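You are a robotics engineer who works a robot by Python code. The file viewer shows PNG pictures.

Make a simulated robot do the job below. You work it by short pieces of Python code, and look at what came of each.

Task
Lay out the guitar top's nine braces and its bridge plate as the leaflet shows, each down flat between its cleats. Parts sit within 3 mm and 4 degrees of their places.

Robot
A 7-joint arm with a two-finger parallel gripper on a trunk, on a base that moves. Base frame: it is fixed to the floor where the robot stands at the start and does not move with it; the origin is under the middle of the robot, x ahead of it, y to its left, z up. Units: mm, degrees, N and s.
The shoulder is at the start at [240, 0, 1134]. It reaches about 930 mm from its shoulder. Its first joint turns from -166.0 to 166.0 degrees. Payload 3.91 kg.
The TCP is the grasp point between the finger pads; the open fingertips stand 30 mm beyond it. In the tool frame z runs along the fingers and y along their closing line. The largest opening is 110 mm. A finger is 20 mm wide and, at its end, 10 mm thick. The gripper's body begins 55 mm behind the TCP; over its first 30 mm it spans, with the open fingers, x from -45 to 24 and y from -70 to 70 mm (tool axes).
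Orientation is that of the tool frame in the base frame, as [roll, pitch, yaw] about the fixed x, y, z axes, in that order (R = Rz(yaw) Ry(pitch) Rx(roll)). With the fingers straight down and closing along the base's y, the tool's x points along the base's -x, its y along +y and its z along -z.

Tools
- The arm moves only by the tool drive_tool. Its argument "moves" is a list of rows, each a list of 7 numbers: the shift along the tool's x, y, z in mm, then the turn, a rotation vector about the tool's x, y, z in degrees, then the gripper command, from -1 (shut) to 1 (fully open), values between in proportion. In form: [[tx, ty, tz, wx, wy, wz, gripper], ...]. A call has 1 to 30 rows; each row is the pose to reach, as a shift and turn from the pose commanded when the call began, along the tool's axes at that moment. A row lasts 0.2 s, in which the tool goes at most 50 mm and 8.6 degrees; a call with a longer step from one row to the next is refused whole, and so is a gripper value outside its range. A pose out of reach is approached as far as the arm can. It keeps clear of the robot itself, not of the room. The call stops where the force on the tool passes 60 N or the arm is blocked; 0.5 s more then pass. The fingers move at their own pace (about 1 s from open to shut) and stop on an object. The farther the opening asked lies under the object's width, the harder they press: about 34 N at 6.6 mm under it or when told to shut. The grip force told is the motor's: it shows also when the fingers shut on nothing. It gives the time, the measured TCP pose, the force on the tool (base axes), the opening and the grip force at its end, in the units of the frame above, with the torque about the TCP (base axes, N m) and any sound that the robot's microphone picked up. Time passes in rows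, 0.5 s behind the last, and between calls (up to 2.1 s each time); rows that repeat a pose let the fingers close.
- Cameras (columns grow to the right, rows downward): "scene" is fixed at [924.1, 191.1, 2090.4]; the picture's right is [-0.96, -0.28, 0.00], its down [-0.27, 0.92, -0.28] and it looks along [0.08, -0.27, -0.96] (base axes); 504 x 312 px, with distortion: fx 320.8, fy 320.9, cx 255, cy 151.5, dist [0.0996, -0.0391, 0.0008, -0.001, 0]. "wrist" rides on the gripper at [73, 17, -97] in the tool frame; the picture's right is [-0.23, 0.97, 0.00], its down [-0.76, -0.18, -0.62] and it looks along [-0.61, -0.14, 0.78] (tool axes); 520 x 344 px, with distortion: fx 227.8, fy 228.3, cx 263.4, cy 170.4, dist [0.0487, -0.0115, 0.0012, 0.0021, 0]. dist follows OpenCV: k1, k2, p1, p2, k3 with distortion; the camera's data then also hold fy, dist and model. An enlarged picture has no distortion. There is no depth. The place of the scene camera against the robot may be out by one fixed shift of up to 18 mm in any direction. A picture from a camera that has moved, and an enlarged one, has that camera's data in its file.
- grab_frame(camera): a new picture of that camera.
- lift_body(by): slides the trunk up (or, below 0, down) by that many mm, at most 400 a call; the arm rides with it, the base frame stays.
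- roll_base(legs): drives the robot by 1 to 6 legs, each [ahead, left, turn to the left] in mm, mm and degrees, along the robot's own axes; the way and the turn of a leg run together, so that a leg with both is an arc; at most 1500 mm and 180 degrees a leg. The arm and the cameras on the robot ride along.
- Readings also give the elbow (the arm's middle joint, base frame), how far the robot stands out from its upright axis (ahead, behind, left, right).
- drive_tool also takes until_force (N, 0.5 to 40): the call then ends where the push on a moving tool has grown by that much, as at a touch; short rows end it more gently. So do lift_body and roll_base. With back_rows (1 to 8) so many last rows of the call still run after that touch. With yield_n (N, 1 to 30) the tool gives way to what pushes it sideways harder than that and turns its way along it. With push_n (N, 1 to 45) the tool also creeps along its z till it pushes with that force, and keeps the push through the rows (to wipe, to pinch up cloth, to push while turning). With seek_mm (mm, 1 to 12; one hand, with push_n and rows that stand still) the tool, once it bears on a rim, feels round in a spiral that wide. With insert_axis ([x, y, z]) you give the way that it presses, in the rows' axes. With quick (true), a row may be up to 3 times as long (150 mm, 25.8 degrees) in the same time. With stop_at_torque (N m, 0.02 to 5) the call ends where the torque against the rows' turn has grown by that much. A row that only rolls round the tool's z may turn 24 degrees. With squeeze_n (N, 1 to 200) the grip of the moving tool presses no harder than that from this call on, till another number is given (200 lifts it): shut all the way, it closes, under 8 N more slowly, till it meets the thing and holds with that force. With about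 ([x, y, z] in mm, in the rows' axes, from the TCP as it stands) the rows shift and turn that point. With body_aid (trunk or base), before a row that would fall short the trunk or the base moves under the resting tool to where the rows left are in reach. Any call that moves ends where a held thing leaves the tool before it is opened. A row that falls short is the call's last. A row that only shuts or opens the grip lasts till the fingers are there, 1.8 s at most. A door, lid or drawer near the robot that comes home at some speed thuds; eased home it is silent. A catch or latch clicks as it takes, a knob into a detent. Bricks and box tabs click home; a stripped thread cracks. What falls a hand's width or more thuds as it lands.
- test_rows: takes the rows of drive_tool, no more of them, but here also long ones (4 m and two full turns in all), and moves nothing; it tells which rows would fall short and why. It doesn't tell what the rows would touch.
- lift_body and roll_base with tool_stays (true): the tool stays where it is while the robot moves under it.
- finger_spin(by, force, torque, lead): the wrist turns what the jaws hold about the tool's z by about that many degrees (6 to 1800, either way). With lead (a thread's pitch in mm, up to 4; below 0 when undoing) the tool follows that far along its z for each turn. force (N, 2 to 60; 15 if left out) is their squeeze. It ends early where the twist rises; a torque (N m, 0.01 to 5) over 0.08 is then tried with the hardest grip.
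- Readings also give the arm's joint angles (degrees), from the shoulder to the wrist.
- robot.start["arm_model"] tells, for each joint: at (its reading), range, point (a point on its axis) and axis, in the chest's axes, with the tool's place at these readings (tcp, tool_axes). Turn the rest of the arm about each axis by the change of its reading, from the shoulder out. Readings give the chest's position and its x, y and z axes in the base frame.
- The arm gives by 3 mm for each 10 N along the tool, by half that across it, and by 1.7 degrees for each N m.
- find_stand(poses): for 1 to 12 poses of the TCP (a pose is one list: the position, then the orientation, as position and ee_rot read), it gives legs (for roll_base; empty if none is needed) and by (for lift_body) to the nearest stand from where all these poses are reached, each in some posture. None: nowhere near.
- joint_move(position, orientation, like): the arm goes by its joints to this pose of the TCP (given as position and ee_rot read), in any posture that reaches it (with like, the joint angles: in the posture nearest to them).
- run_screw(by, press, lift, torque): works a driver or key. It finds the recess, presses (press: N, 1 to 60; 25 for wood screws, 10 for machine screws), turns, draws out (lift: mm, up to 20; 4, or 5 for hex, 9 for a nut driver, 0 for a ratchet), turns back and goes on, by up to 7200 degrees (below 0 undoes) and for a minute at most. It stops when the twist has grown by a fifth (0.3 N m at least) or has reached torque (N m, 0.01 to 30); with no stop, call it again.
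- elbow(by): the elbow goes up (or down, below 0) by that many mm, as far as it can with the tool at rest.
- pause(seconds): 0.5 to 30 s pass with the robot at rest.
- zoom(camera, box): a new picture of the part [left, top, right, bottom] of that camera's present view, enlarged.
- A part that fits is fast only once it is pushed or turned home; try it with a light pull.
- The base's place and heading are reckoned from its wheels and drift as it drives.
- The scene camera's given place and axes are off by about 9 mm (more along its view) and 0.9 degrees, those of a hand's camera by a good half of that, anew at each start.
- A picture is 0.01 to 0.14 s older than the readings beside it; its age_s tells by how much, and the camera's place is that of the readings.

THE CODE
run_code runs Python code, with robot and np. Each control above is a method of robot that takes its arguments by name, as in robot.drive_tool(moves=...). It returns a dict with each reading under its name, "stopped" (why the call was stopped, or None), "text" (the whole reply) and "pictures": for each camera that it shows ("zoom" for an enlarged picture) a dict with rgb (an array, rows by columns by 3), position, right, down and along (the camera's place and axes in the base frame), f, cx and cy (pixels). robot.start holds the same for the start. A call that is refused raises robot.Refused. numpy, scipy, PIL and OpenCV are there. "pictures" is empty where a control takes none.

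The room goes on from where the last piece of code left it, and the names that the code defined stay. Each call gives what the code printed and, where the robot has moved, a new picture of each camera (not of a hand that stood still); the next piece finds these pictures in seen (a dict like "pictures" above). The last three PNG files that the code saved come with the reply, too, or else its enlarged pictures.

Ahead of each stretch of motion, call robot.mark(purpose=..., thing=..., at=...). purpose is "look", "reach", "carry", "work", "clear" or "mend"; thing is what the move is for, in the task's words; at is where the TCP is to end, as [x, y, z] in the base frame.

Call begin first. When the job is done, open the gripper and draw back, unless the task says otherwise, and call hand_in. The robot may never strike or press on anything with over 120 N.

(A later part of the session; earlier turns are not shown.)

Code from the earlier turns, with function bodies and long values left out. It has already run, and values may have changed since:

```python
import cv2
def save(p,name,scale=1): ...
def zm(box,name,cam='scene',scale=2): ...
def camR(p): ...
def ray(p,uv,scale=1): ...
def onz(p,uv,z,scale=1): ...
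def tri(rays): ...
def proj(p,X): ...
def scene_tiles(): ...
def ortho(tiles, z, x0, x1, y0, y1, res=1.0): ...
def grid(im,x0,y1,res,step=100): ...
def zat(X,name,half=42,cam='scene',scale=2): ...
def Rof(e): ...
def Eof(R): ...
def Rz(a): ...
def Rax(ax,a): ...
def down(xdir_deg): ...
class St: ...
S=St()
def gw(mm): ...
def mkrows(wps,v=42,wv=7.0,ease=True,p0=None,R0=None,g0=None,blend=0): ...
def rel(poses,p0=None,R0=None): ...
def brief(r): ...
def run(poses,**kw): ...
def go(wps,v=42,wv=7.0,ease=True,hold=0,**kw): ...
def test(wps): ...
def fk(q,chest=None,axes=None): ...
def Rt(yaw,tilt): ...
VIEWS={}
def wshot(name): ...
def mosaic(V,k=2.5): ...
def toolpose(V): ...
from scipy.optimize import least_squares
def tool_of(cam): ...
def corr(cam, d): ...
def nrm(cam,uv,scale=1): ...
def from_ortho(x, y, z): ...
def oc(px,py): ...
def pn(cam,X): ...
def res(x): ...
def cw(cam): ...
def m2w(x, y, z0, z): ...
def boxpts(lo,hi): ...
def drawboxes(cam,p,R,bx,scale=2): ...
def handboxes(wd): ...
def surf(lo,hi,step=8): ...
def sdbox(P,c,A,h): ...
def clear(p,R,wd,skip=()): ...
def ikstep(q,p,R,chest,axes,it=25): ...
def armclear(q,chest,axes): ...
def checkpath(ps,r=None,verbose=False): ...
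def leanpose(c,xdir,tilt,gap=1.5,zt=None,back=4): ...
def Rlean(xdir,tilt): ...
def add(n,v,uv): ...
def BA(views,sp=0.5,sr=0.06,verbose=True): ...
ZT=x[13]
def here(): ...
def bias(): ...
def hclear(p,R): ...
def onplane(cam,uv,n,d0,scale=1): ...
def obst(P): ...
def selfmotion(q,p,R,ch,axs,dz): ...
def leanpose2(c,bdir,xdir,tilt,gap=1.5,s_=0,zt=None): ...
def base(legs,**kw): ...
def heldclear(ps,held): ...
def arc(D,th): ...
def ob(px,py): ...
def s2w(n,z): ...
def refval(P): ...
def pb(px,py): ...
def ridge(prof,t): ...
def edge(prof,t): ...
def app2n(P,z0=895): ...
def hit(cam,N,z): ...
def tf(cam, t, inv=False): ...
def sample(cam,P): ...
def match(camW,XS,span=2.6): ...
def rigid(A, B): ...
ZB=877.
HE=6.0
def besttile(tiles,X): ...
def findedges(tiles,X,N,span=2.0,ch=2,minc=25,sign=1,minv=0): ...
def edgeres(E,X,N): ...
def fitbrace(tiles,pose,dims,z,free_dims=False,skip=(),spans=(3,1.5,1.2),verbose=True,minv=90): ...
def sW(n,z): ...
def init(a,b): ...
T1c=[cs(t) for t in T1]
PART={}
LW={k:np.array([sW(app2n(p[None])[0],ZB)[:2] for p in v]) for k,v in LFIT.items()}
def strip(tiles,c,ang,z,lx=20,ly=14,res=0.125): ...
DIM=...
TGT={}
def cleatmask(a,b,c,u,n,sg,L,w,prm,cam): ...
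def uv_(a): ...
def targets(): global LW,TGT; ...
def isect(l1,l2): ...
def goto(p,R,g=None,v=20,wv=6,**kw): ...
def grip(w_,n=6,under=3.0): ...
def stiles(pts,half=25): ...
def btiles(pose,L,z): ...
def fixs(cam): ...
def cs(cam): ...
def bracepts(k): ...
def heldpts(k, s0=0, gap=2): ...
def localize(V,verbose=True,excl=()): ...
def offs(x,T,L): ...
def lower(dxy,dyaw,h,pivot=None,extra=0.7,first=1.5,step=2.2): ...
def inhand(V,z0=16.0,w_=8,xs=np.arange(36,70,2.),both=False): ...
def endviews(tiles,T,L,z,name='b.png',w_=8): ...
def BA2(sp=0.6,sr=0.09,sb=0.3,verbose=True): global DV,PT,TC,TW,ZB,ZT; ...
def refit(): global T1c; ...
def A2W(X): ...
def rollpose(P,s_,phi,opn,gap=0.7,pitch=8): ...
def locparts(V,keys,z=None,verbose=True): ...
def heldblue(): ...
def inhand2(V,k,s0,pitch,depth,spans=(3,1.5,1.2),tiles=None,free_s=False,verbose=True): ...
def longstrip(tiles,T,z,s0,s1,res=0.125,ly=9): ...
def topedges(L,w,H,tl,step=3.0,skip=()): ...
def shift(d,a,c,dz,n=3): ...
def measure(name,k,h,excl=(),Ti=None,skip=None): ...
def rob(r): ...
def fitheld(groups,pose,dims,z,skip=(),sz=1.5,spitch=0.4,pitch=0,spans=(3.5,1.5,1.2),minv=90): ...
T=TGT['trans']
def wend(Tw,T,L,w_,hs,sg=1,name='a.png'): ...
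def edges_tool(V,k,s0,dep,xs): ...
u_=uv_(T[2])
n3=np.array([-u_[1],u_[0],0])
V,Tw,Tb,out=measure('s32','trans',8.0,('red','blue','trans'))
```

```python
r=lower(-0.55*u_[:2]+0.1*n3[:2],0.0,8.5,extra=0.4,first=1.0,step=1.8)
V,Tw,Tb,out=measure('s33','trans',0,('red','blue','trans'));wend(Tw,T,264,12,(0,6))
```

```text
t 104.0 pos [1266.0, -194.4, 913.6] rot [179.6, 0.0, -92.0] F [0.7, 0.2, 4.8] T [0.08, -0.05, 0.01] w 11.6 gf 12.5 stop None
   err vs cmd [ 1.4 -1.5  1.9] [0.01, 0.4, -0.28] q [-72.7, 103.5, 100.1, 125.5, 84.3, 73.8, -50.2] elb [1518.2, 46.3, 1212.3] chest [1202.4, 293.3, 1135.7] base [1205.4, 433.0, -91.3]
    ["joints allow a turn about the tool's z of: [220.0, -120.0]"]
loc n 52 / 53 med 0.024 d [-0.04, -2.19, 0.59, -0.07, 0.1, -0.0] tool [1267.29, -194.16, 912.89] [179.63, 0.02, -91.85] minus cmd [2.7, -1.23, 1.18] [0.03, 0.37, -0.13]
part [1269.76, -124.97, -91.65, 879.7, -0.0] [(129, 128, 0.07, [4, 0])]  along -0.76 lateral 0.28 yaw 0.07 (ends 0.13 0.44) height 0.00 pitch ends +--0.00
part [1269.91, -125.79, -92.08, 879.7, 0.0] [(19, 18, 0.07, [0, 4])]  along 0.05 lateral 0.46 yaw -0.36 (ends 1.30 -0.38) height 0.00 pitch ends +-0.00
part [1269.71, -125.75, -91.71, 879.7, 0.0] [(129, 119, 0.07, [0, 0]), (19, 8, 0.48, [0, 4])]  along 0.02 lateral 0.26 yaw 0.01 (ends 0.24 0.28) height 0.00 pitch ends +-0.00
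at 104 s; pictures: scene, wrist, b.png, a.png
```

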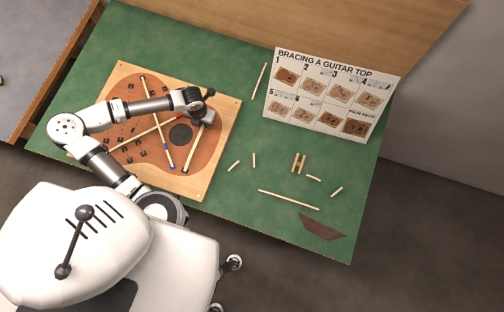

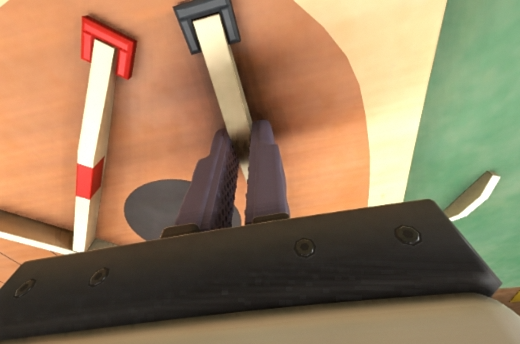

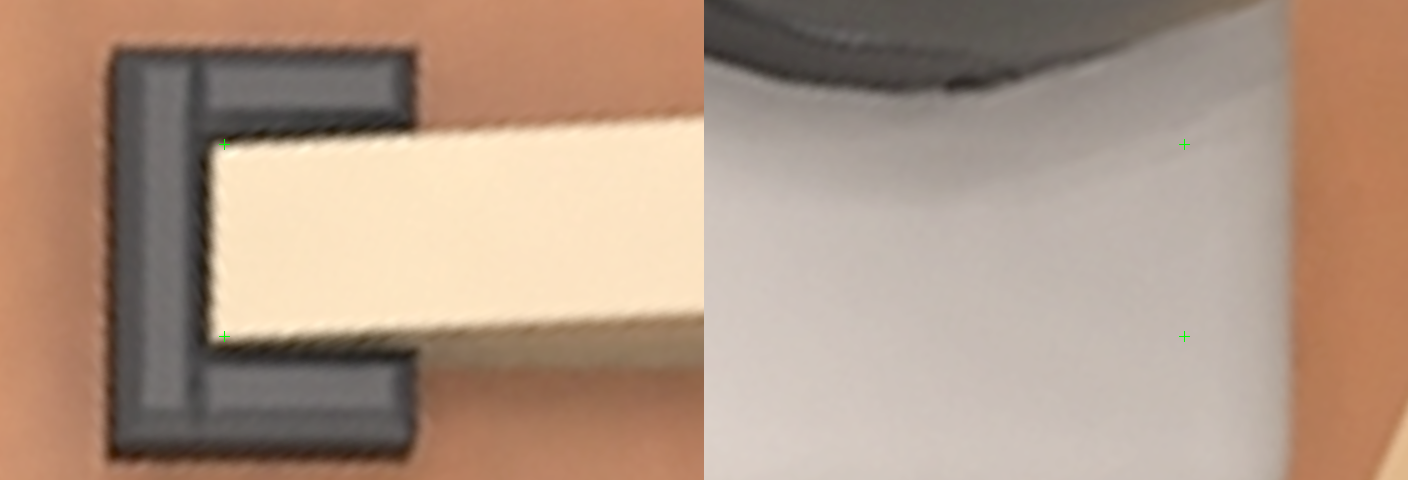

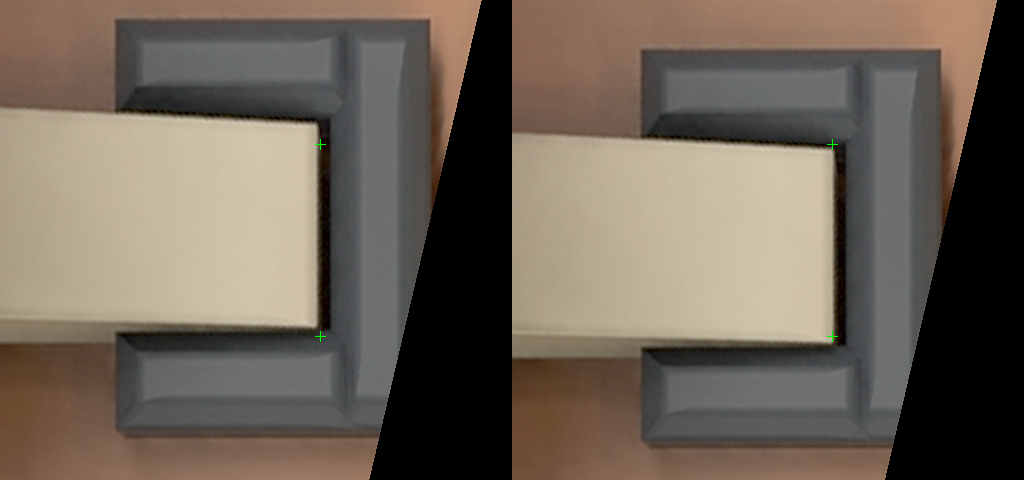

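```python
robot.mark(purpose='clear',thing='the transverse brace',at=[float(S.p[0]),float(S.p[1]),float(S.p[2]+40)])
r=run([(S.p+[0,0,0.6],S.R,gw(22))]*3,squeeze_n=6)
PC=np.array([isect(LW[a],LW[b]) for a,b in (('p4','p1'),('p1','p2'),('p2','p3'),('p3','p4'))]);print(PC)
Lp=np.linalg.norm(PC[3]-PC[0]);Sp=np.linalg.norm(PC[2]-PC[1]);ang=np.degrees(np.arctan2(*((PC[3]-PC[0])+(PC[2]-PC[1]))[::-1]));cP=PC.mean(0)
Wp=((PC[0]+PC[3]-PC[1]-PC[2])/2)@uv_(ang+90)[:2];print(Lp,Sp,Wp,ang,cP)
TGT['plate']=np.r_[cP,ang];HP_=3.2
def plateedges(Lp,Sp,Wp,step=2.0):
    C=np.array([(-Lp/2,Wp/2),(-Sp/2,-Wp/2),(Sp/2,-Wp/2),(Lp/2,Wp/2)]);P=[];N=[];K=[]
    for i in range(4):
        a,b=C[i],C[(i+1)%4];l=np.linalg.norm(b-a);u=(b-a)/l
        for t in np.linspace(0.1,0.9,int([67,89,67,191][i]*0.8/step)): P.append((*(a+t*l*u),HP_));N.append((u[1],-u[0],0));K.append(i)
    return np.array(P),np.array(N),np.array(K)
def fitplate(groups,pose,z,dims,free=False,spans=(3.5,1.5,1.0),ch=1,minc=14):
    x0=np.r_[pose[:3],dims];x=x0.copy()
    def model(x,cam=None):
        P0,N0,K=plateedges(*x[3:]);R=Rz(x[2]);X=P0@R.T+[x[0],x[1],z];N=N0@R.T
        if cam is not None:
            X=X.copy();X[((cam-X)*N).sum(1)>0,2]=z   # a side that faces the camera shows its lower edge
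        return X,N
    for sp in spans:
        Es=[findedges(g,*model(x,g[0]['position']),span=sp,ch=ch,sign=-1,minc=minc,minv=-1e9) for g in groups]
        f=lambda y:np.concatenate([edgeres(E,*model(y,g[0]['position'])) for E,g in zip(Es,groups) if E])
        x=least_squares(lambda y:np.r_[rob(f(y)/(0.15 if sp<2 else 0.5)),(y-x0)/([10,10,5]+([3,3,3] if free else [.01]*3))],x).x
    K=plateedges(*dims)[2];info=[]
    for E,g in zip(Es,groups):
        if E:
            rr=edgeres(E,*model(x,g[0]['position']));kk=K[[e[0] for e in E]];info.append([(int(((kk==i)&(np.abs(rr)<.4)).sum()),float(np.median(rr[kk==i]).round(2)) if (kk==i).any() else None) for i in range(4)])
    print('plate',np.round(x,2).tolist(),info);return x
Cs=np.array([sW(oc(*p),ZT+HP_) for p in [(516,212),(408,83),(189,47),(44,135)]]);a0=np.degrees(np.arctan2(*(Cs[3]-Cs[0])[1::-1]));print(Cs,a0)
Tp=stiles([Cs.mean(0)+v*uv_(a0) for v in (-55,0,55)])
xp=fitplate([Tp],[*Cs.mean(0)[:2],a0],ZT,[Lp,Sp,Wp],True);PD=xp[3:].copy()
```

```text
t 105.6 pos [1265.3, -193.8, 912.0] rot [179.6, 0.0, -92.0] F [0.6, -0.5, 0.4] T [-0.02, -0.02, 0.0] w 22.2 gf 0.1 stop None
   err vs cmd [ 0.7 -0.9 -0.3] [0.01, 0.4, -0.28] q [-72.7, 103.4, 100.2, 125.6, 84.5, 73.6, -50.3] elb [1518.2, 46.3, 1212.3] chest [1202.4, 293.0, 1135.5] base [1205.4, 433.0, -91.3]
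    ['mean force: [0.17, -0.01, 0.09]', "joints allow a turn about the tool's z of: [220.0, -120.0]"]
[[1525.3  -38.2]
 [1479.9  -87.4]
 [1477.1 -176.7]
 [1519.6 -228.7]]
190.61092438083747 89.35818570070724 43.994494979119715 -91.74478251512836 [1500.5 -132.8]
[[821.3  20.7 863.8]
 [776.4  71.5 863.8]
 [688.   83.7 863.8]
 [630.7  46.8 863.8]] 172.20246832516034
plate [728.75, 55.53, 172.15, 194.2, 90.27, 45.28] [[(26, 0.0), (35, -0.0), (26, -0.0), (76, -0.01)]]
at 106 s; pictures: scene, wrist, 858_zoom.png, 859_zoom.png, 860_zoom.png
```

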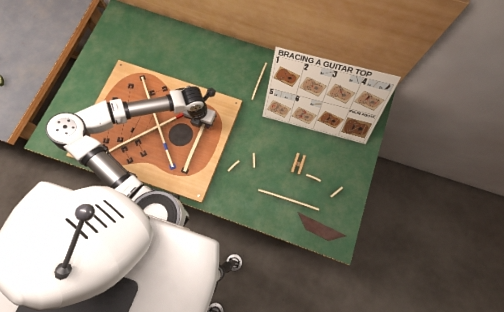

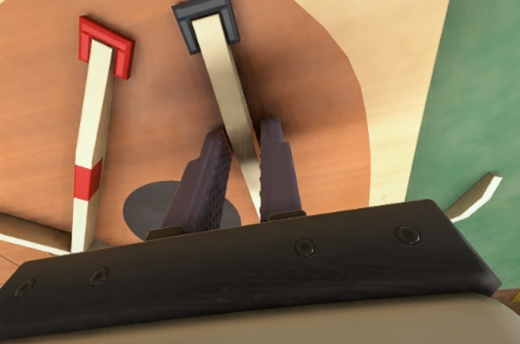

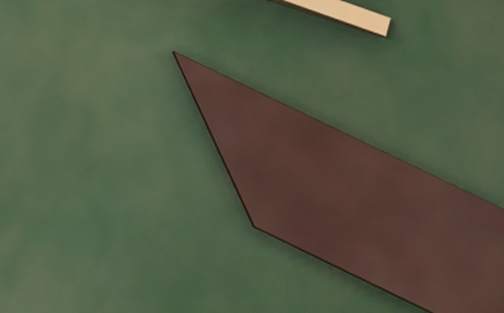

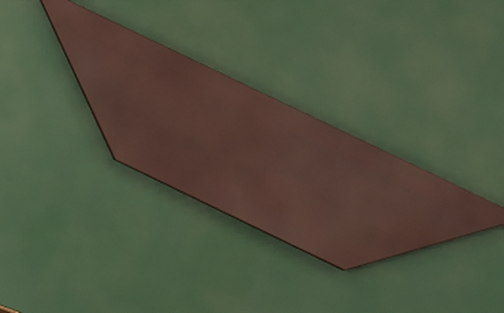

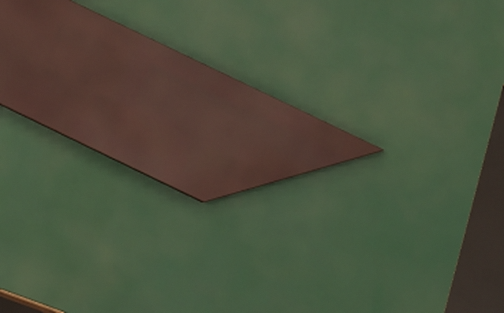

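```python
for a,b in (('p1','red'),('p3','blue')): print(a,[(q-TGT[b][:2])@uv_(TGT[b][2]+90)[:2] for q in LW[a]])
S.R=Rax([0,1,0],0.2)@Rz(-0.1)@S.R;S.p=S.p+[1.6,-0.8,0]
PART['plate']=xp[:3].copy();P=PART['plate'];pg=np.r_[P[:2],ZT+30.5];Rg=down(P[2])
wp=[(S.p+[0,0,32],None,gw(24)),([1190,-175,975],down(252),gw(40)),([1000,-95,980],down(215),gw(58)),([800,20,960],down(180),gw(60)),(pg+[12,-6,45],Rg,gw(60)),(pg+[0,0,24],Rg,gw(60))]
ps=mkrows(wp,v=42,wv=8);checkpath(ps+[(pg,Rg,gw(60))]);t=robot.test_rows(moves=rel(ps+[(pg,Rg,gw(60))]))['text'];print(t)
if t.startswith('every'):
    robot.mark(purpose='reach',thing='the bridge plate',at=[float(v) for v in pg])
    r=run(ps)
    V=wshot('s34');save(mosaic(V),'a.png');print(tool_of(V['cam'])[0],Eof(tool_of(V['cam'])[1]))
    fitplate([[cw(t) for t in V['tiles']]],P,ZT,PD);fitplate([[cw(t) for t in V['tiles']]],P,ZT,PD,True)
    Tb=btiles(T,264,ZB+8);offs(fitheld([Tb],T,DIM['trans'],ZB,(),sz=0.05,spitch=0.01),T,264);endviews(Tb,T,264,ZB+6,w_=12)
```

```text
p1 [np.float64(-5.236436774238427), np.float64(-5.257973249646801)]
p3 [np.float64(5.168399799692698), np.float64(5.236699298790528)]
rows 19 ik err 0.2 q end [ 21.1  98.1 102.1 105.4  85.2  76.2 -28.6] elbow [1031.6 -124.1 1179. ]
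{'hand/panel': (325.3, 'cam', 0), 'hand/roomwall': (341.1, 'cam', 0), 'hand/leaf': (148.2, 'cam', 2), 'hand/leafbase': (175.4, 'f-', 5), 'hand/prop': (186.4, 'cam', 5), 'hand/table': (0.5, 'f-', 18), 'arm/panel': (356.2, 'wrist', 0), 'arm/roomwall': (371.9, 'wrist', 0), 'arm/leaf': (216.5, 'wrist', 3), 'arm/leafbase': (251.5, 'wrist', 4), 'arm/prop': (250.9, 'wrist', 5), 'arm/table': (115.5, 'wrist', 18)}
every row is in reach
t 109.6 pos [729.6, 55.3, 913.4] rot [-179.8, 0.1, 171.9] F [0.4, -0.9, 0.2] T [-0.05, 0.0, 0.0] w 59.0 gf 0.1 stop None
   err vs cmd [ 0.8 -0.2 -1.7] [-0.21, -0.07, -0.25] q [20.7, 100.1, 100.3, 105.9, 83.0, 77.6, -28.3] elb [1036.2, -125.5, 1190.4] chest [1202.3, 292.9, 1136.0] base [1205.4, 433.0, -91.3]
    ["joints allow a turn about the tool's z of: [200.0, -150.0]"]
[729.2  54.4 913.4] [-179.8    0.1  172. ]
plate [728.2, 56.05, 172.12, 194.2, 90.27, 45.28] [[(26, 0.01), (31, -0.08), (0, None), (61, -0.03)]]
plate [728.89, 55.93, 172.09, 192.74, 89.24, 45.15] [[(26, -0.01), (31, -0.0), (11, 0.0), (60, 0.0)]]
part [1269.67, -125.52, -91.72, 879.7, 0.0] [(182, 163, 0.08, [0, 4])]  along -0.20 lateral 0.22 yaw -0.00 (ends 0.22 0.21) height 0.00 pitch ends +-0.00
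at 110 s; pictures: scene, wrist, a.png, b.png
```

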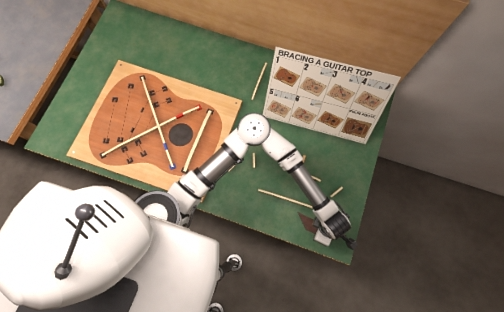

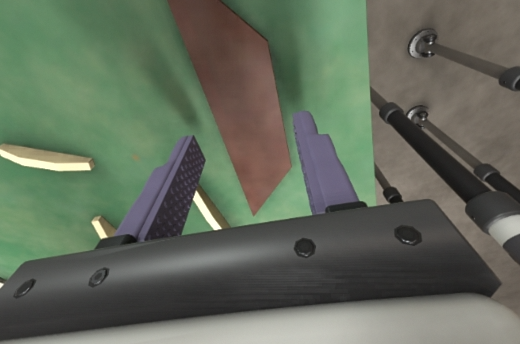

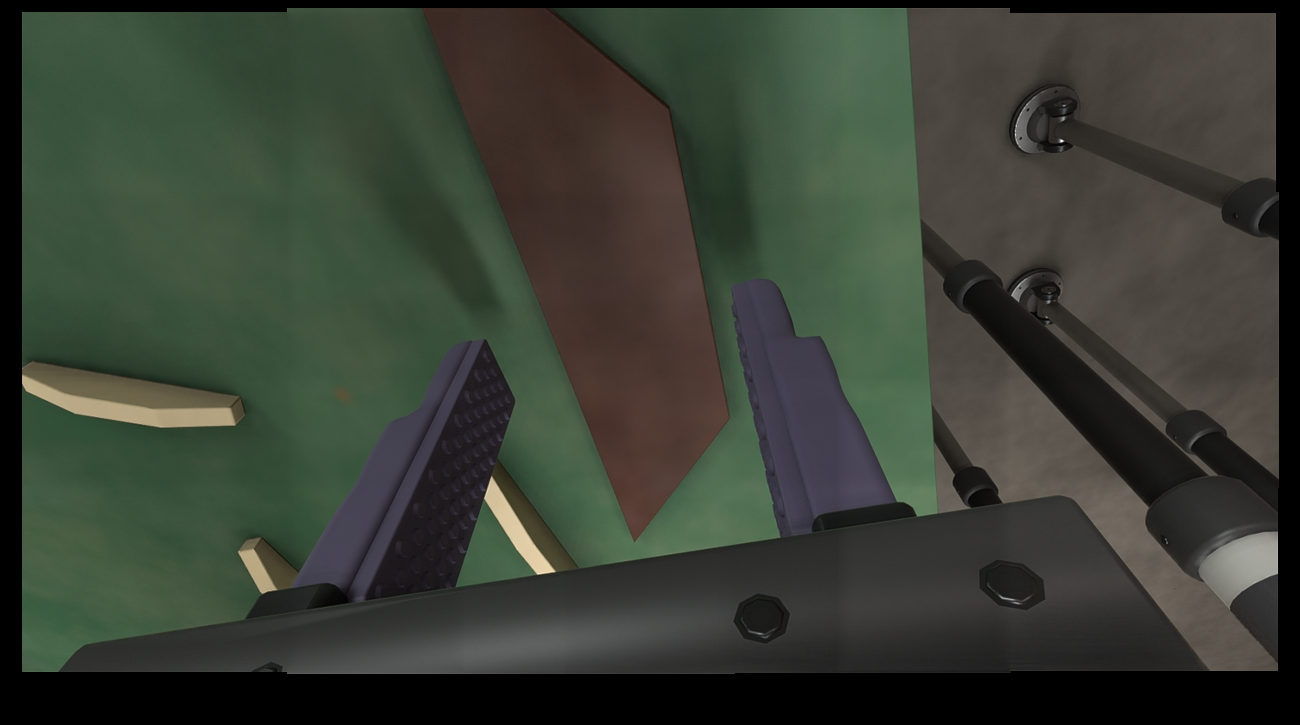

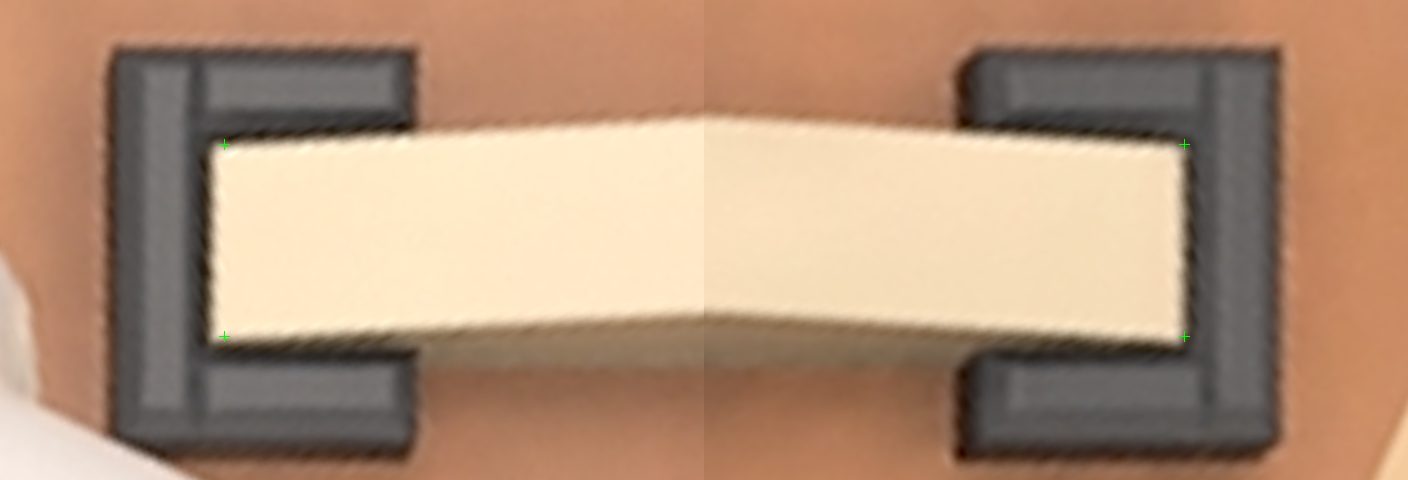

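```python
p_=S.p+[-0.3,1.3,-23.9];R_=Rax([1,0,0],0.15)@Rz(0.1)@S.R
ps=mkrows([(p_,R_,gw(54))],v=11)
r=run(ps+[ps[-1]]*2)
print(here()[0])
Zg=zm([150,70,350,200],'a.png','wrist')
```

```text
t 111.7 pos [728.9, 56.2, 890.3] rot [-179.8, 0.0, 172.0] F [0.0, -0.4, -0.6] T [-0.01, 0.0, -0.01] w 58.8 gf 0.0 stop None
   err vs cmd [ 0.4 -0.6 -0.9] [-0.35, 0.03, -0.25] q [21.4, 98.4, 102.5, 105.6, 85.3, 75.9, -29.0] elb [1029.4, -123.6, 1180.9] chest [1202.4, 293.0, 1136.0] base [1205.4, 433.0, -91.3]
    ['mean force: [0.26, -0.29, -0.31]', "joints allow a turn about the tool's z of: [200.0, -150.0]"]
[729.   57.6 890. ]
at 112 s; pictures: scene, wrist, a.png
```

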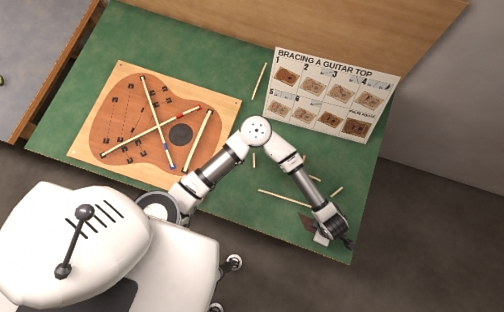

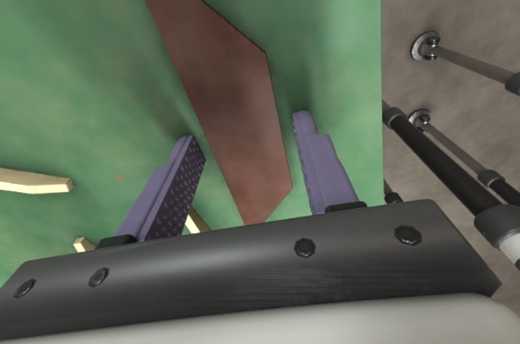

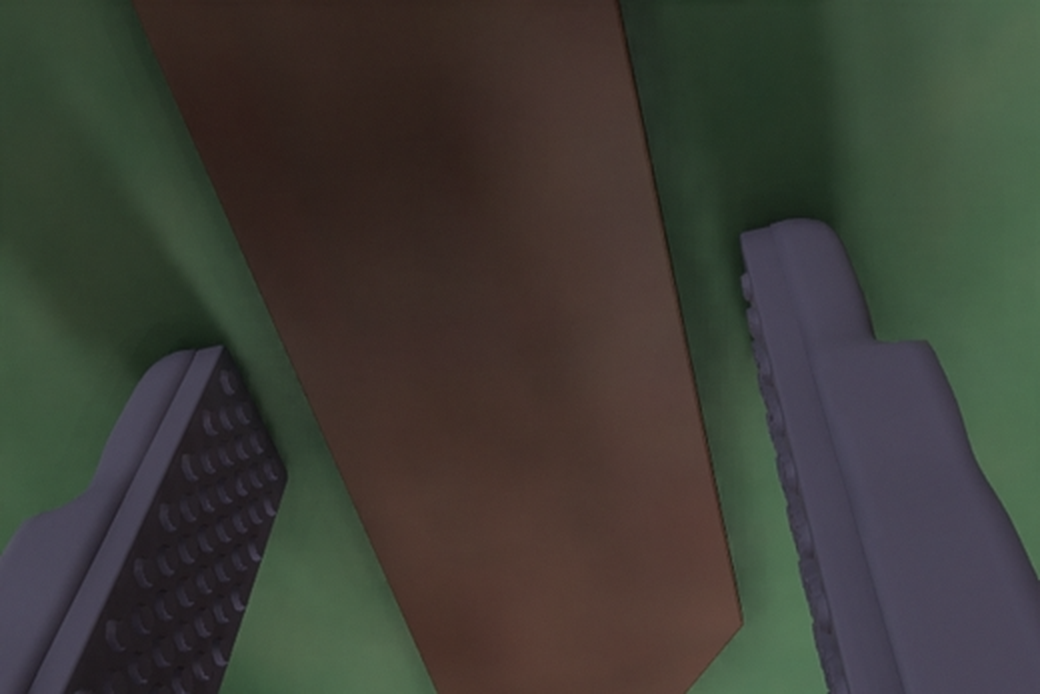

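```python
p_=S.p+[0,0,-1.2]
r=run([(p_,S.R,S.g)]*3)
print(here()[0])
```

```text
t 112.9 pos [729.0, 56.7, 889.8] rot [-179.9, -0.1, 172.4] F [-0.4, 1.0, 2.3] T [0.1, -0.06, 0.02] w 54.9 gf 0.3 stop None
   err vs cmd [ 0.5 -0.1 -0.2] [-0.24, 0.11, 0.15] q [21.3, 98.3, 102.5, 105.7, 85.3, 75.8, -29.3] elb [1030.8, -125.3, 1181.7] chest [1202.5, 293.1, 1136.0] base [1205.4, 433.0, -91.3]
    ['mean force: [0.02, 0.54, 2.05]', "joints allow a turn about the tool's z of: [200.0, -140.0]"]
[728.3  57.5 890. ]
at 113 s; pictures: scene, wrist
```

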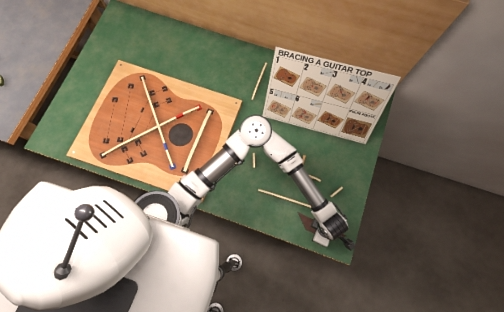

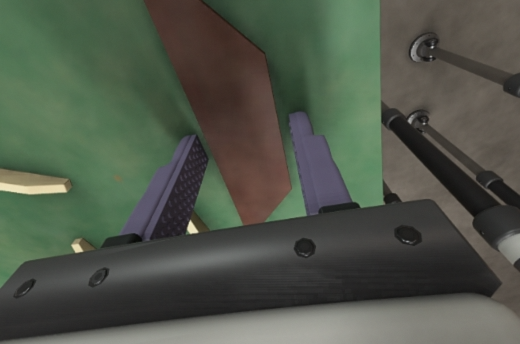

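```python
p_=S.p+[0,0,0.5]
r=run([(p_,S.R,gw(v)) for v in (50.5,46.5,42,42,42,42)],squeeze_n=7)
V=wshot('s35');save(mosaic(V),'a.png');pt,Rt_=tool_of(V['cam']);print(pt,Eof(Rt_))
def plate_inhand(V,dep=0.2):
    # express the wrist tiles in an upright frame under the tool (x = tool x), fingertips at z = dep
    pt,Rt_=tool_of(V['cam']);F=np.diag([1.,-1,-1]);tl=[]
    for t in V['tiles']:
        c=cw(t);d=dict(c);d['position']=F@(Rt_.T@(c['position']-pt))+[0,0,30+dep];d['right'],d['down'],d['along']=(F@Rt_.T@camR(c)).T;tl.append(d)
    return fitplate([tl],[0,0,0],0,PD,True)
xi=plate_inhand(V)
Tp=stiles([np.r_[P[:2],ZT]+v*uv_(P[2]) for v in (-55,0,55)]);fitplate([Tp],P,ZT,PD)
```

```text
t 114.5 pos [729.4, 55.9, 889.8] rot [-179.9, 0.0, 172.5] F [-0.2, -0.3, 0.4] T [-0.01, -0.01, -0.01] w 44.7 gf 6.0 stop None
   err vs cmd [ 0.9 -0.9 -0.7] [-0.25, 0.01, 0.25] q [21.2, 98.3, 102.5, 105.7, 85.2, 75.8, -29.2] elb [1027.7, -125.7, 1181.3] chest [1202.4, 293.0, 1136.0] base [1205.4, 433.0, -91.3]
    ['mean force: [0.18, -0.03, 0.16]', "joints allow a turn about the tool's z of: [200.0, -150.0]"]
[730.1  56.  890.1] [-179.9    0.   172.4]
plate [-0.62, 0.39, -0.21, 194.72, 91.64, 44.83] [[(16, 0.0), (6, -0.02), (12, -0.0), (48, -0.0)]]
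plate [728.9, 55.35, 172.44, 194.2, 90.27, 45.28] [[(26, -0.02), (12, 0.04), (11, -0.07), (23, -0.01)]]
at 115 s; pictures: scene, wrist, a.png
```

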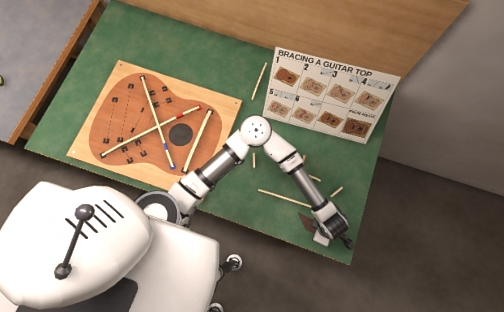

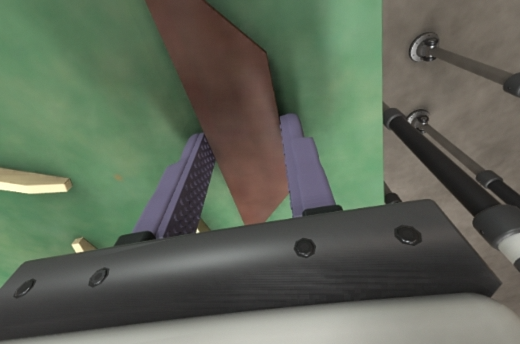

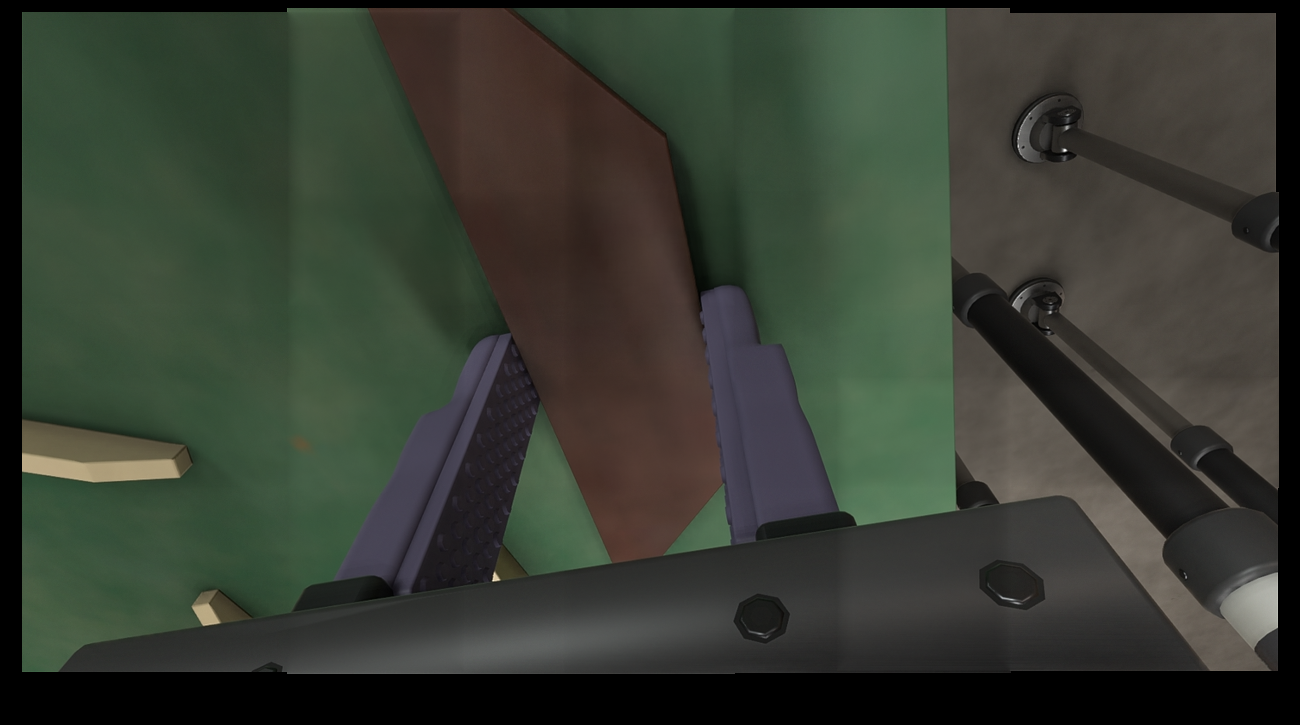

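```python
T=TGT['plate'];Rp=down(T[2]);u_=uv_(T[2]);n3=uv_(T[2]+90)
ph=np.r_[T[:2],ZB+30+20]+0.9*n3+0.3*u_
p0_=S.p.copy();S.R=Rax([1,0,0],-0.2)@S.R
wp=[(p0_+[0,0,25],None,None),([800,15,950],down(182),None),([1060,-120,965],down(220),None),([1330,-150,965],down(255),None),(ph+[-40,-2,22],Rp,None),(ph+[-3,0,8],Rp,None),(ph,Rp,None)]
ps=mkrows(wp,v=36,wv=7);checkpath(ps);t=robot.test_rows(moves=rel(ps))['text'];print(t)
def mplate(name,h):
    V=wshot(name);mosaic(V);Tw=localize(V,excl=('red','blue','trans'))
    Tp=stiles([np.r_[T[:2],ZB+h]+v*u_ for v in (-55,0,55)]);out=[]
    for g in ([Tp],[Tw],[Tp,Tw]):
        try:
            x=fitplate(g,T,ZB+h,PD,ch=0,minc=25);d=x[:2]-T[:2];print('   along %.2f toward cleats %.2f yaw %.2f'%(d@u_[:2],d@n3[:2],x[2]-T[2]));out.append(x)
        except Exception as e: print('no fit',e)
    return V,Tw,Tp,out
if t.startswith('every'):
    robot.mark(purpose='carry',thing='the bridge plate',at=[float(ph[0]),float(ph[1]),float(ZB+30)])
    r=run(ps)
    V,Tw,Tp,out=mplate('s36',20);save(V['cam'],'a.png');zat(np.r_[T[:2],ZB],'b.png',36)
```

```text
rows 26 ik err 0.2 q end [-100.8  103.2   98.7  115.5   81.6   76.6  -12.3] elbow [1552.6  216.3 1213.1]
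{'hand/panel': (371.9, 'cam', 19), 'hand/roomwall': (387.7, 'cam', 19), 'hand/leaf': (172.2, 'f-', 11), 'hand/leafbase': (174.6, 'f-', 11), 'hand/prop': (192.9, 'cam', 12), 'hand/table': (17.4, 'f+', 0), 'arm/panel': (396.8, 'upper', 4), 'arm/roomwall': (412.5, 'upper', 4), 'arm/leaf': (227.9, 'wrist', 12), 'arm/leafbase': (251.0, 'wrist', 12), 'arm/prop': (246.1, 'wrist', 11), 'arm/table': (132.5, 'wrist', 0)}
every row is in reach
t 120.2 pos [1501.7, -133.2, 929.3] rot [179.8, 0.2, -91.8] F [0.3, 0.4, 1.2] T [-0.01, 0.01, 0.0] w 44.7 gf 6.1 stop None
   err vs cmd [ 0.3 -0.1 -0.4] [0.21, 0.19, -0.05] q [-100.9, 103.0, 98.6, 115.3, 81.4, 77.0, -11.9] elb [1552.2, 216.8, 1211.6] chest [1202.3, 293.0, 1135.1] base [1205.4, 433.0, -91.3]
    ["joints allow a turn about the tool's z of: [180.0, -160.0]"]
loc n 98 / 98 med 0.025 d [-0.31, 0.55, 0.18, -0.0, 0.06, 0.05] tool [1502.79, -132.6, 928.15] [179.78, 0.25, -91.74] minus cmd [1.43, 0.5, -1.55] [0.26, 0.21, 0.0]
plate [1501.92, -135.36, -92.14, 194.2, 90.27, 45.29] [[(0, None), (0, None), (26, -0.0), (40, -0.0)]]
   along 2.54 toward cleats 1.54 yaw -0.40
plate [1502.03, -133.88, -92.05, 194.2, 90.27, 45.28] [[(17, 0.0), (0, -0.61), (0, None), (61, -0.0)]]
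   along 1.06 toward cleats 1.61 yaw -0.30
plate [1501.97, -135.44, -92.08, 194.2, 90.27, 45.28] [[(0, None), (0, None), (26, 0.04), (40, -0.02)], [(0, None), (0, -0.53), (9, -0.07), (65, -0.01)]]
   along 2.62 toward cleats 1.59 yaw -0.33
at 120 s; pictures: scene, wrist, a.png, b.png
```

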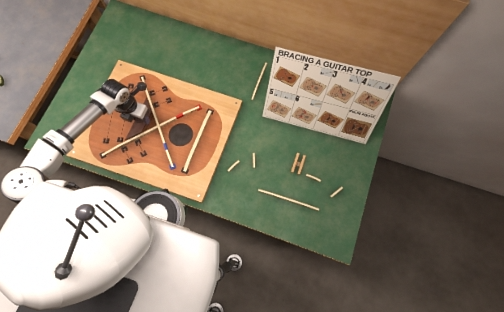

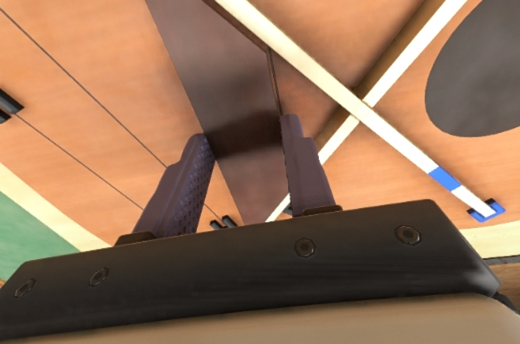

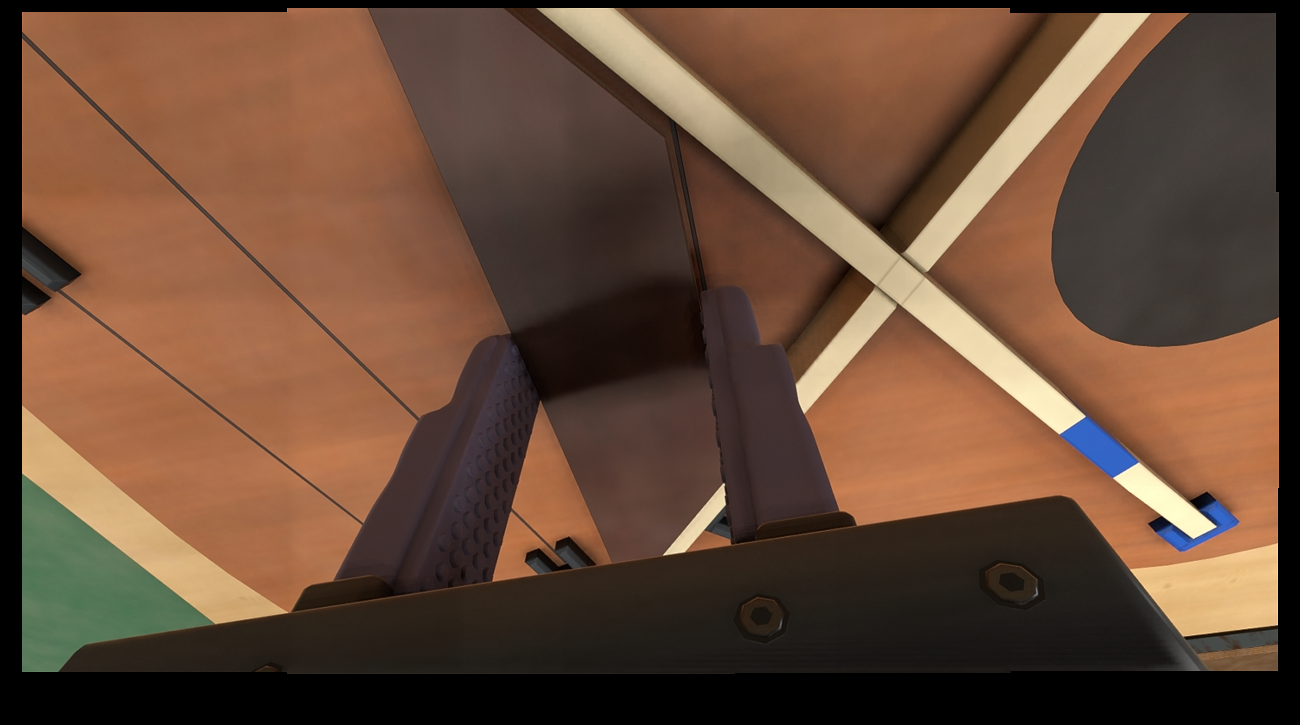

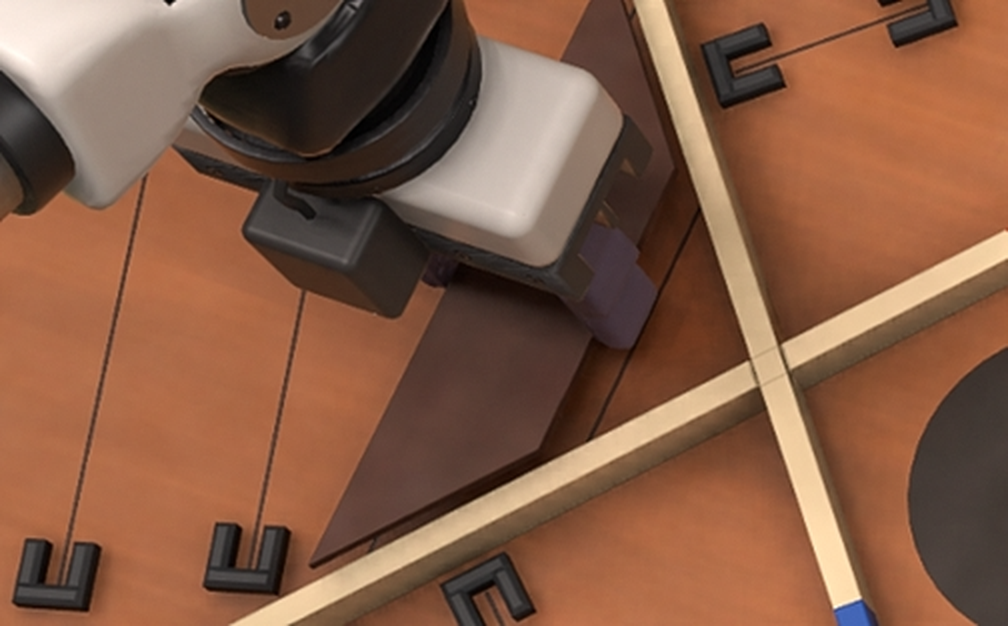

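```python
shift(1.4*n3[:2]-0.5*u_[:2],-0.3,T,10.5,n=5)
V,Tw,Tp,out=mplate('s37',8);save(V['cam'],'a.png')
pt,Rt_=V['tool'];tip=pt+30*Rt_[:,2];print('tip along %.2f cleats %.2f h %.2f yaw %.2f'%((tip[:2]-T[:2])@u_[:2],(tip[:2]-T[:2])@n3[:2],tip[2]-ZB,Eof(Rt_)[2]-T[2]))
h=tip[2]-ZB
ims=[np.clip(255*(strip(g,T,T[2],ZB+h+3.2,105,38,0.15)/255.)**0.6,0,255).astype(np.uint8) for g in (Tw,Tp)]
Cc=np.array([(-PD[0]/2,PD[2]/2),(-PD[1]/2,-PD[2]/2),(PD[1]/2,-PD[2]/2),(PD[0]/2,PD[2]/2)])
for im in ims: cv2.polylines(im,[np.int32(np.c_[(Cc[:,0]+105)/0.15,(38-Cc[:,1])/0.15])],True,(0,255,0),1)
save(np.vstack(ims),'b.png')
```

```text
t 121.5 pos [1499.0, -134.1, 918.3] rot [179.8, 0.2, -91.3] F [-0.3, -0.9, -0.2] T [-0.03, 0.01, 0.01] w 44.7 gf 5.6 stop None
   err vs cmd [-0.9 -0.6 -0.9] [0.2, 0.2, 0.15] q [-100.4, 102.3, 99.9, 115.4, 82.7, 76.1, -13.0] elb [1551.1, 212.2, 1203.3] chest [1202.4, 292.9, 1135.1] base [1205.4, 433.0, -91.3]
    ["joints allow a turn about the tool's z of: [180.0, -160.0]"]
loc n 89 / 90 med 0.032 d [-1.06, -0.41, 0.96, -0.0, 0.06, -0.04] tool [1501.09, -133.51, 916.77] [179.78, 0.27, -91.23] minus cmd [1.15, 0.04, -2.43] [0.28, 0.22, 0.21]
plate [1500.71, -131.52, -91.62, 194.2, 90.27, 45.28] [[(0, None), (1, -0.33), (26, -0.0), (31, -0.01)]]
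   along -1.26 toward cleats 0.22 yaw 0.13
plate [1500.76, -128.48, -91.56, 194.2, 90.27, 45.29] [[(14, 0.01), (13, 0.31), (0, None), (41, 0.01)]]
   along -4.29 toward cleats 0.17 yaw 0.19
plate [1500.69, -131.51, -91.59, 194.2, 90.27, 45.29] [[(0, None), (0, None), (26, 0.01), (31, 0.03)], [(0, None), (12, 0.33), (13, -0.01), (42, -0.01)]]
   along -1.26 toward cleats 0.19 yaw 0.15
tip along 0.58 cleats 0.53 h 7.07 yaw 0.51
at 122 s; pictures: scene, wrist, a.png, b.png
```

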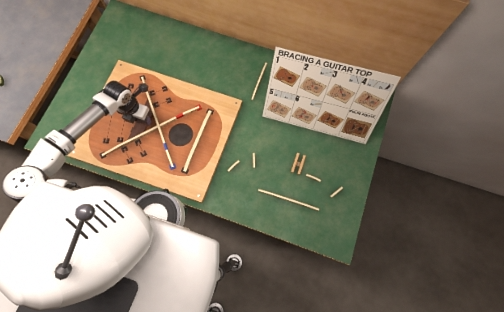

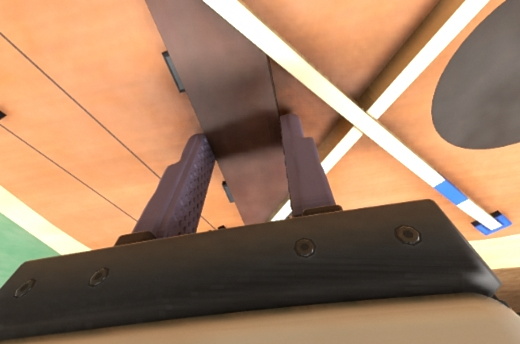

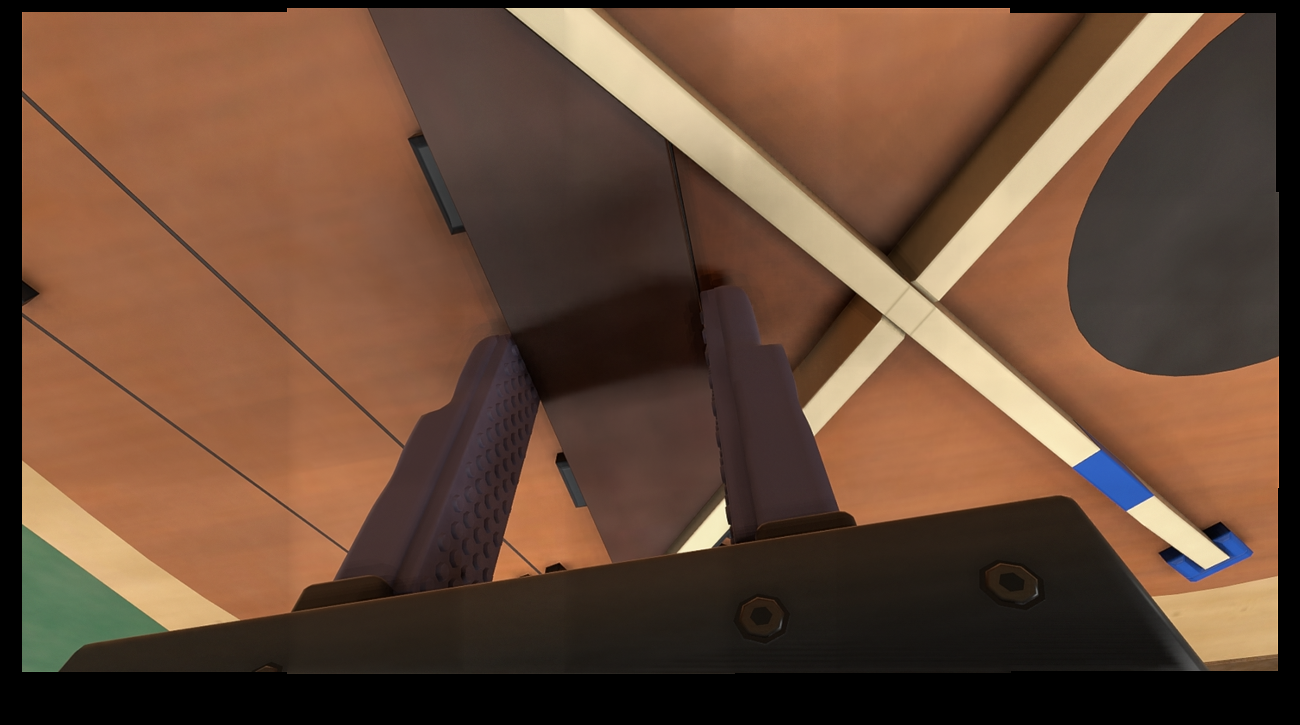

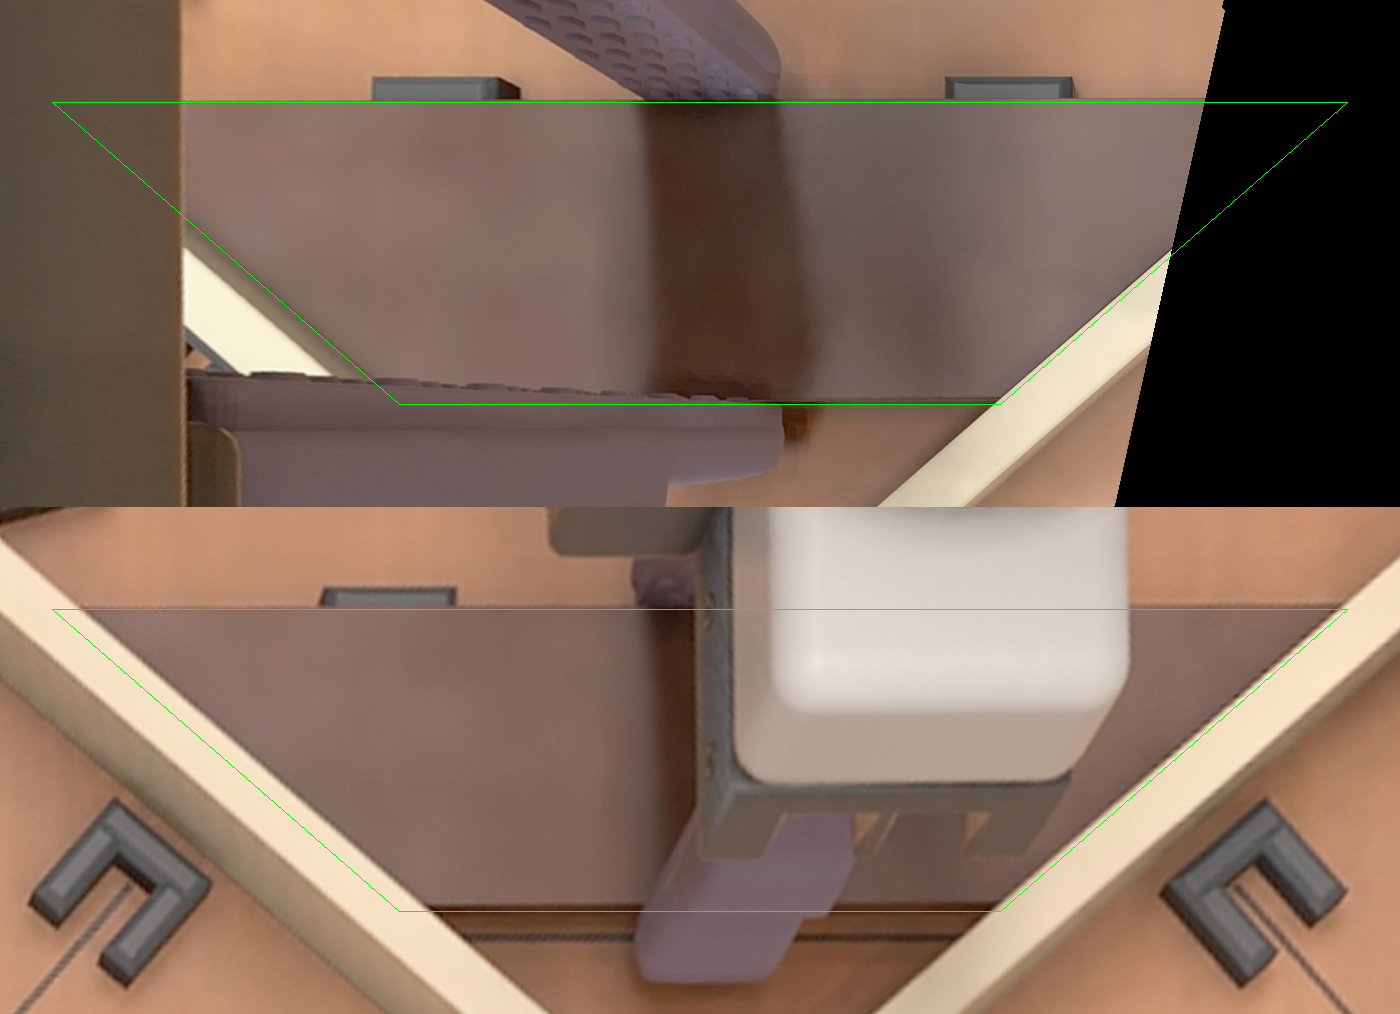

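```python
r=lower(-0.5*n3[:2]-0.2*u_[:2],0.0,7.1,extra=0.3,first=0.8,step=1.7)
V,Tw,Tp,out=mplate('s38',0)
pt,Rt_=V['tool'];tip=pt+30*Rt_[:,2];print('tip along %.2f cleats %.2f h %.2f yaw %.2f'%((tip[:2]-T[:2])@u_[:2],(tip[:2]-T[:2])@n3[:2],tip[2]-ZB,Eof(Rt_)[2]-T[2]))
def plateview(gs,h,name='b.png'):
    ims=[np.clip(255*(strip(g,TGT['plate'],TGT['plate'][2],ZB+h+3.2,105,38,0.15)/255.)**0.6,0,255).astype(np.uint8) for g in gs]
    for im in ims:
        for q in list(Cc)+[(-70,PD[2]/2),(-20,PD[2]/2),(20,PD[2]/2),(70,PD[2]/2),(-25,-PD[2]/2),(25,-PD[2]/2)]: cv2.drawMarker(im,(int((q[0]+105)/0.15),int((38-q[1])/0.15)),(0,255,0),cv2.MARKER_CROSS,11)
    save(np.vstack(ims),name)
plateview((Tw,Tp),0)
```

```text
t 123.0 pos [1499.6, -133.2, 910.1] rot [179.8, 0.2, -91.3] F [-0.7, -0.2, -0.5] T [0.0, 0.0, 0.03] w 44.7 gf 6.5 stop None
   err vs cmd [ 0.2  0.1 -1.7] [0.2, 0.2, 0.15] q [-100.4, 101.8, 100.7, 115.5, 83.5, 75.6, -13.2] elb [1554.0, 212.4, 1201.7] chest [1202.4, 293.0, 1135.1] base [1205.4, 433.0, -91.3]
    ["joints allow a turn about the tool's z of: [180.0, -160.0]"]
loc n 83 / 83 med 0.029 d [-1.0, -0.02, 0.66, -0.05, 0.15, 0.05] tool [1500.91, -132.8, 909.9] [179.83, 0.22, -91.28] minus cmd [1.46, 0.53, -1.91] [0.22, 0.17, 0.17]
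plate [1501.09, -129.29, -91.7, 194.2, 90.27, 45.29] [[(0, None), (19, 0.09), (26, -0.01), (28, 0.06)]]
   along -3.50 toward cleats 0.52 yaw 0.05
plate [1501.0, -129.8, -91.52, 194.2, 90.27, 45.29] [[(1, -0.24), (3, 0.51), (14, -0.01), (40, 0.01)]]
   along -2.99 toward cleats 0.45 yaw 0.22
plate [1501.08, -129.53, -91.59, 194.2, 90.27, 45.29] [[(0, None), (18, 0.07), (26, -0.07), (30, 0.15)], [(1, -0.23), (3, 0.54), (14, 0.18), (42, -0.02)]]
   along -3.25 toward cleats 0.52 yaw 0.16
tip along -0.10 cleats 0.36 h 0.20 yaw 0.47
at 123 s; pictures: scene, wrist, b.png
```

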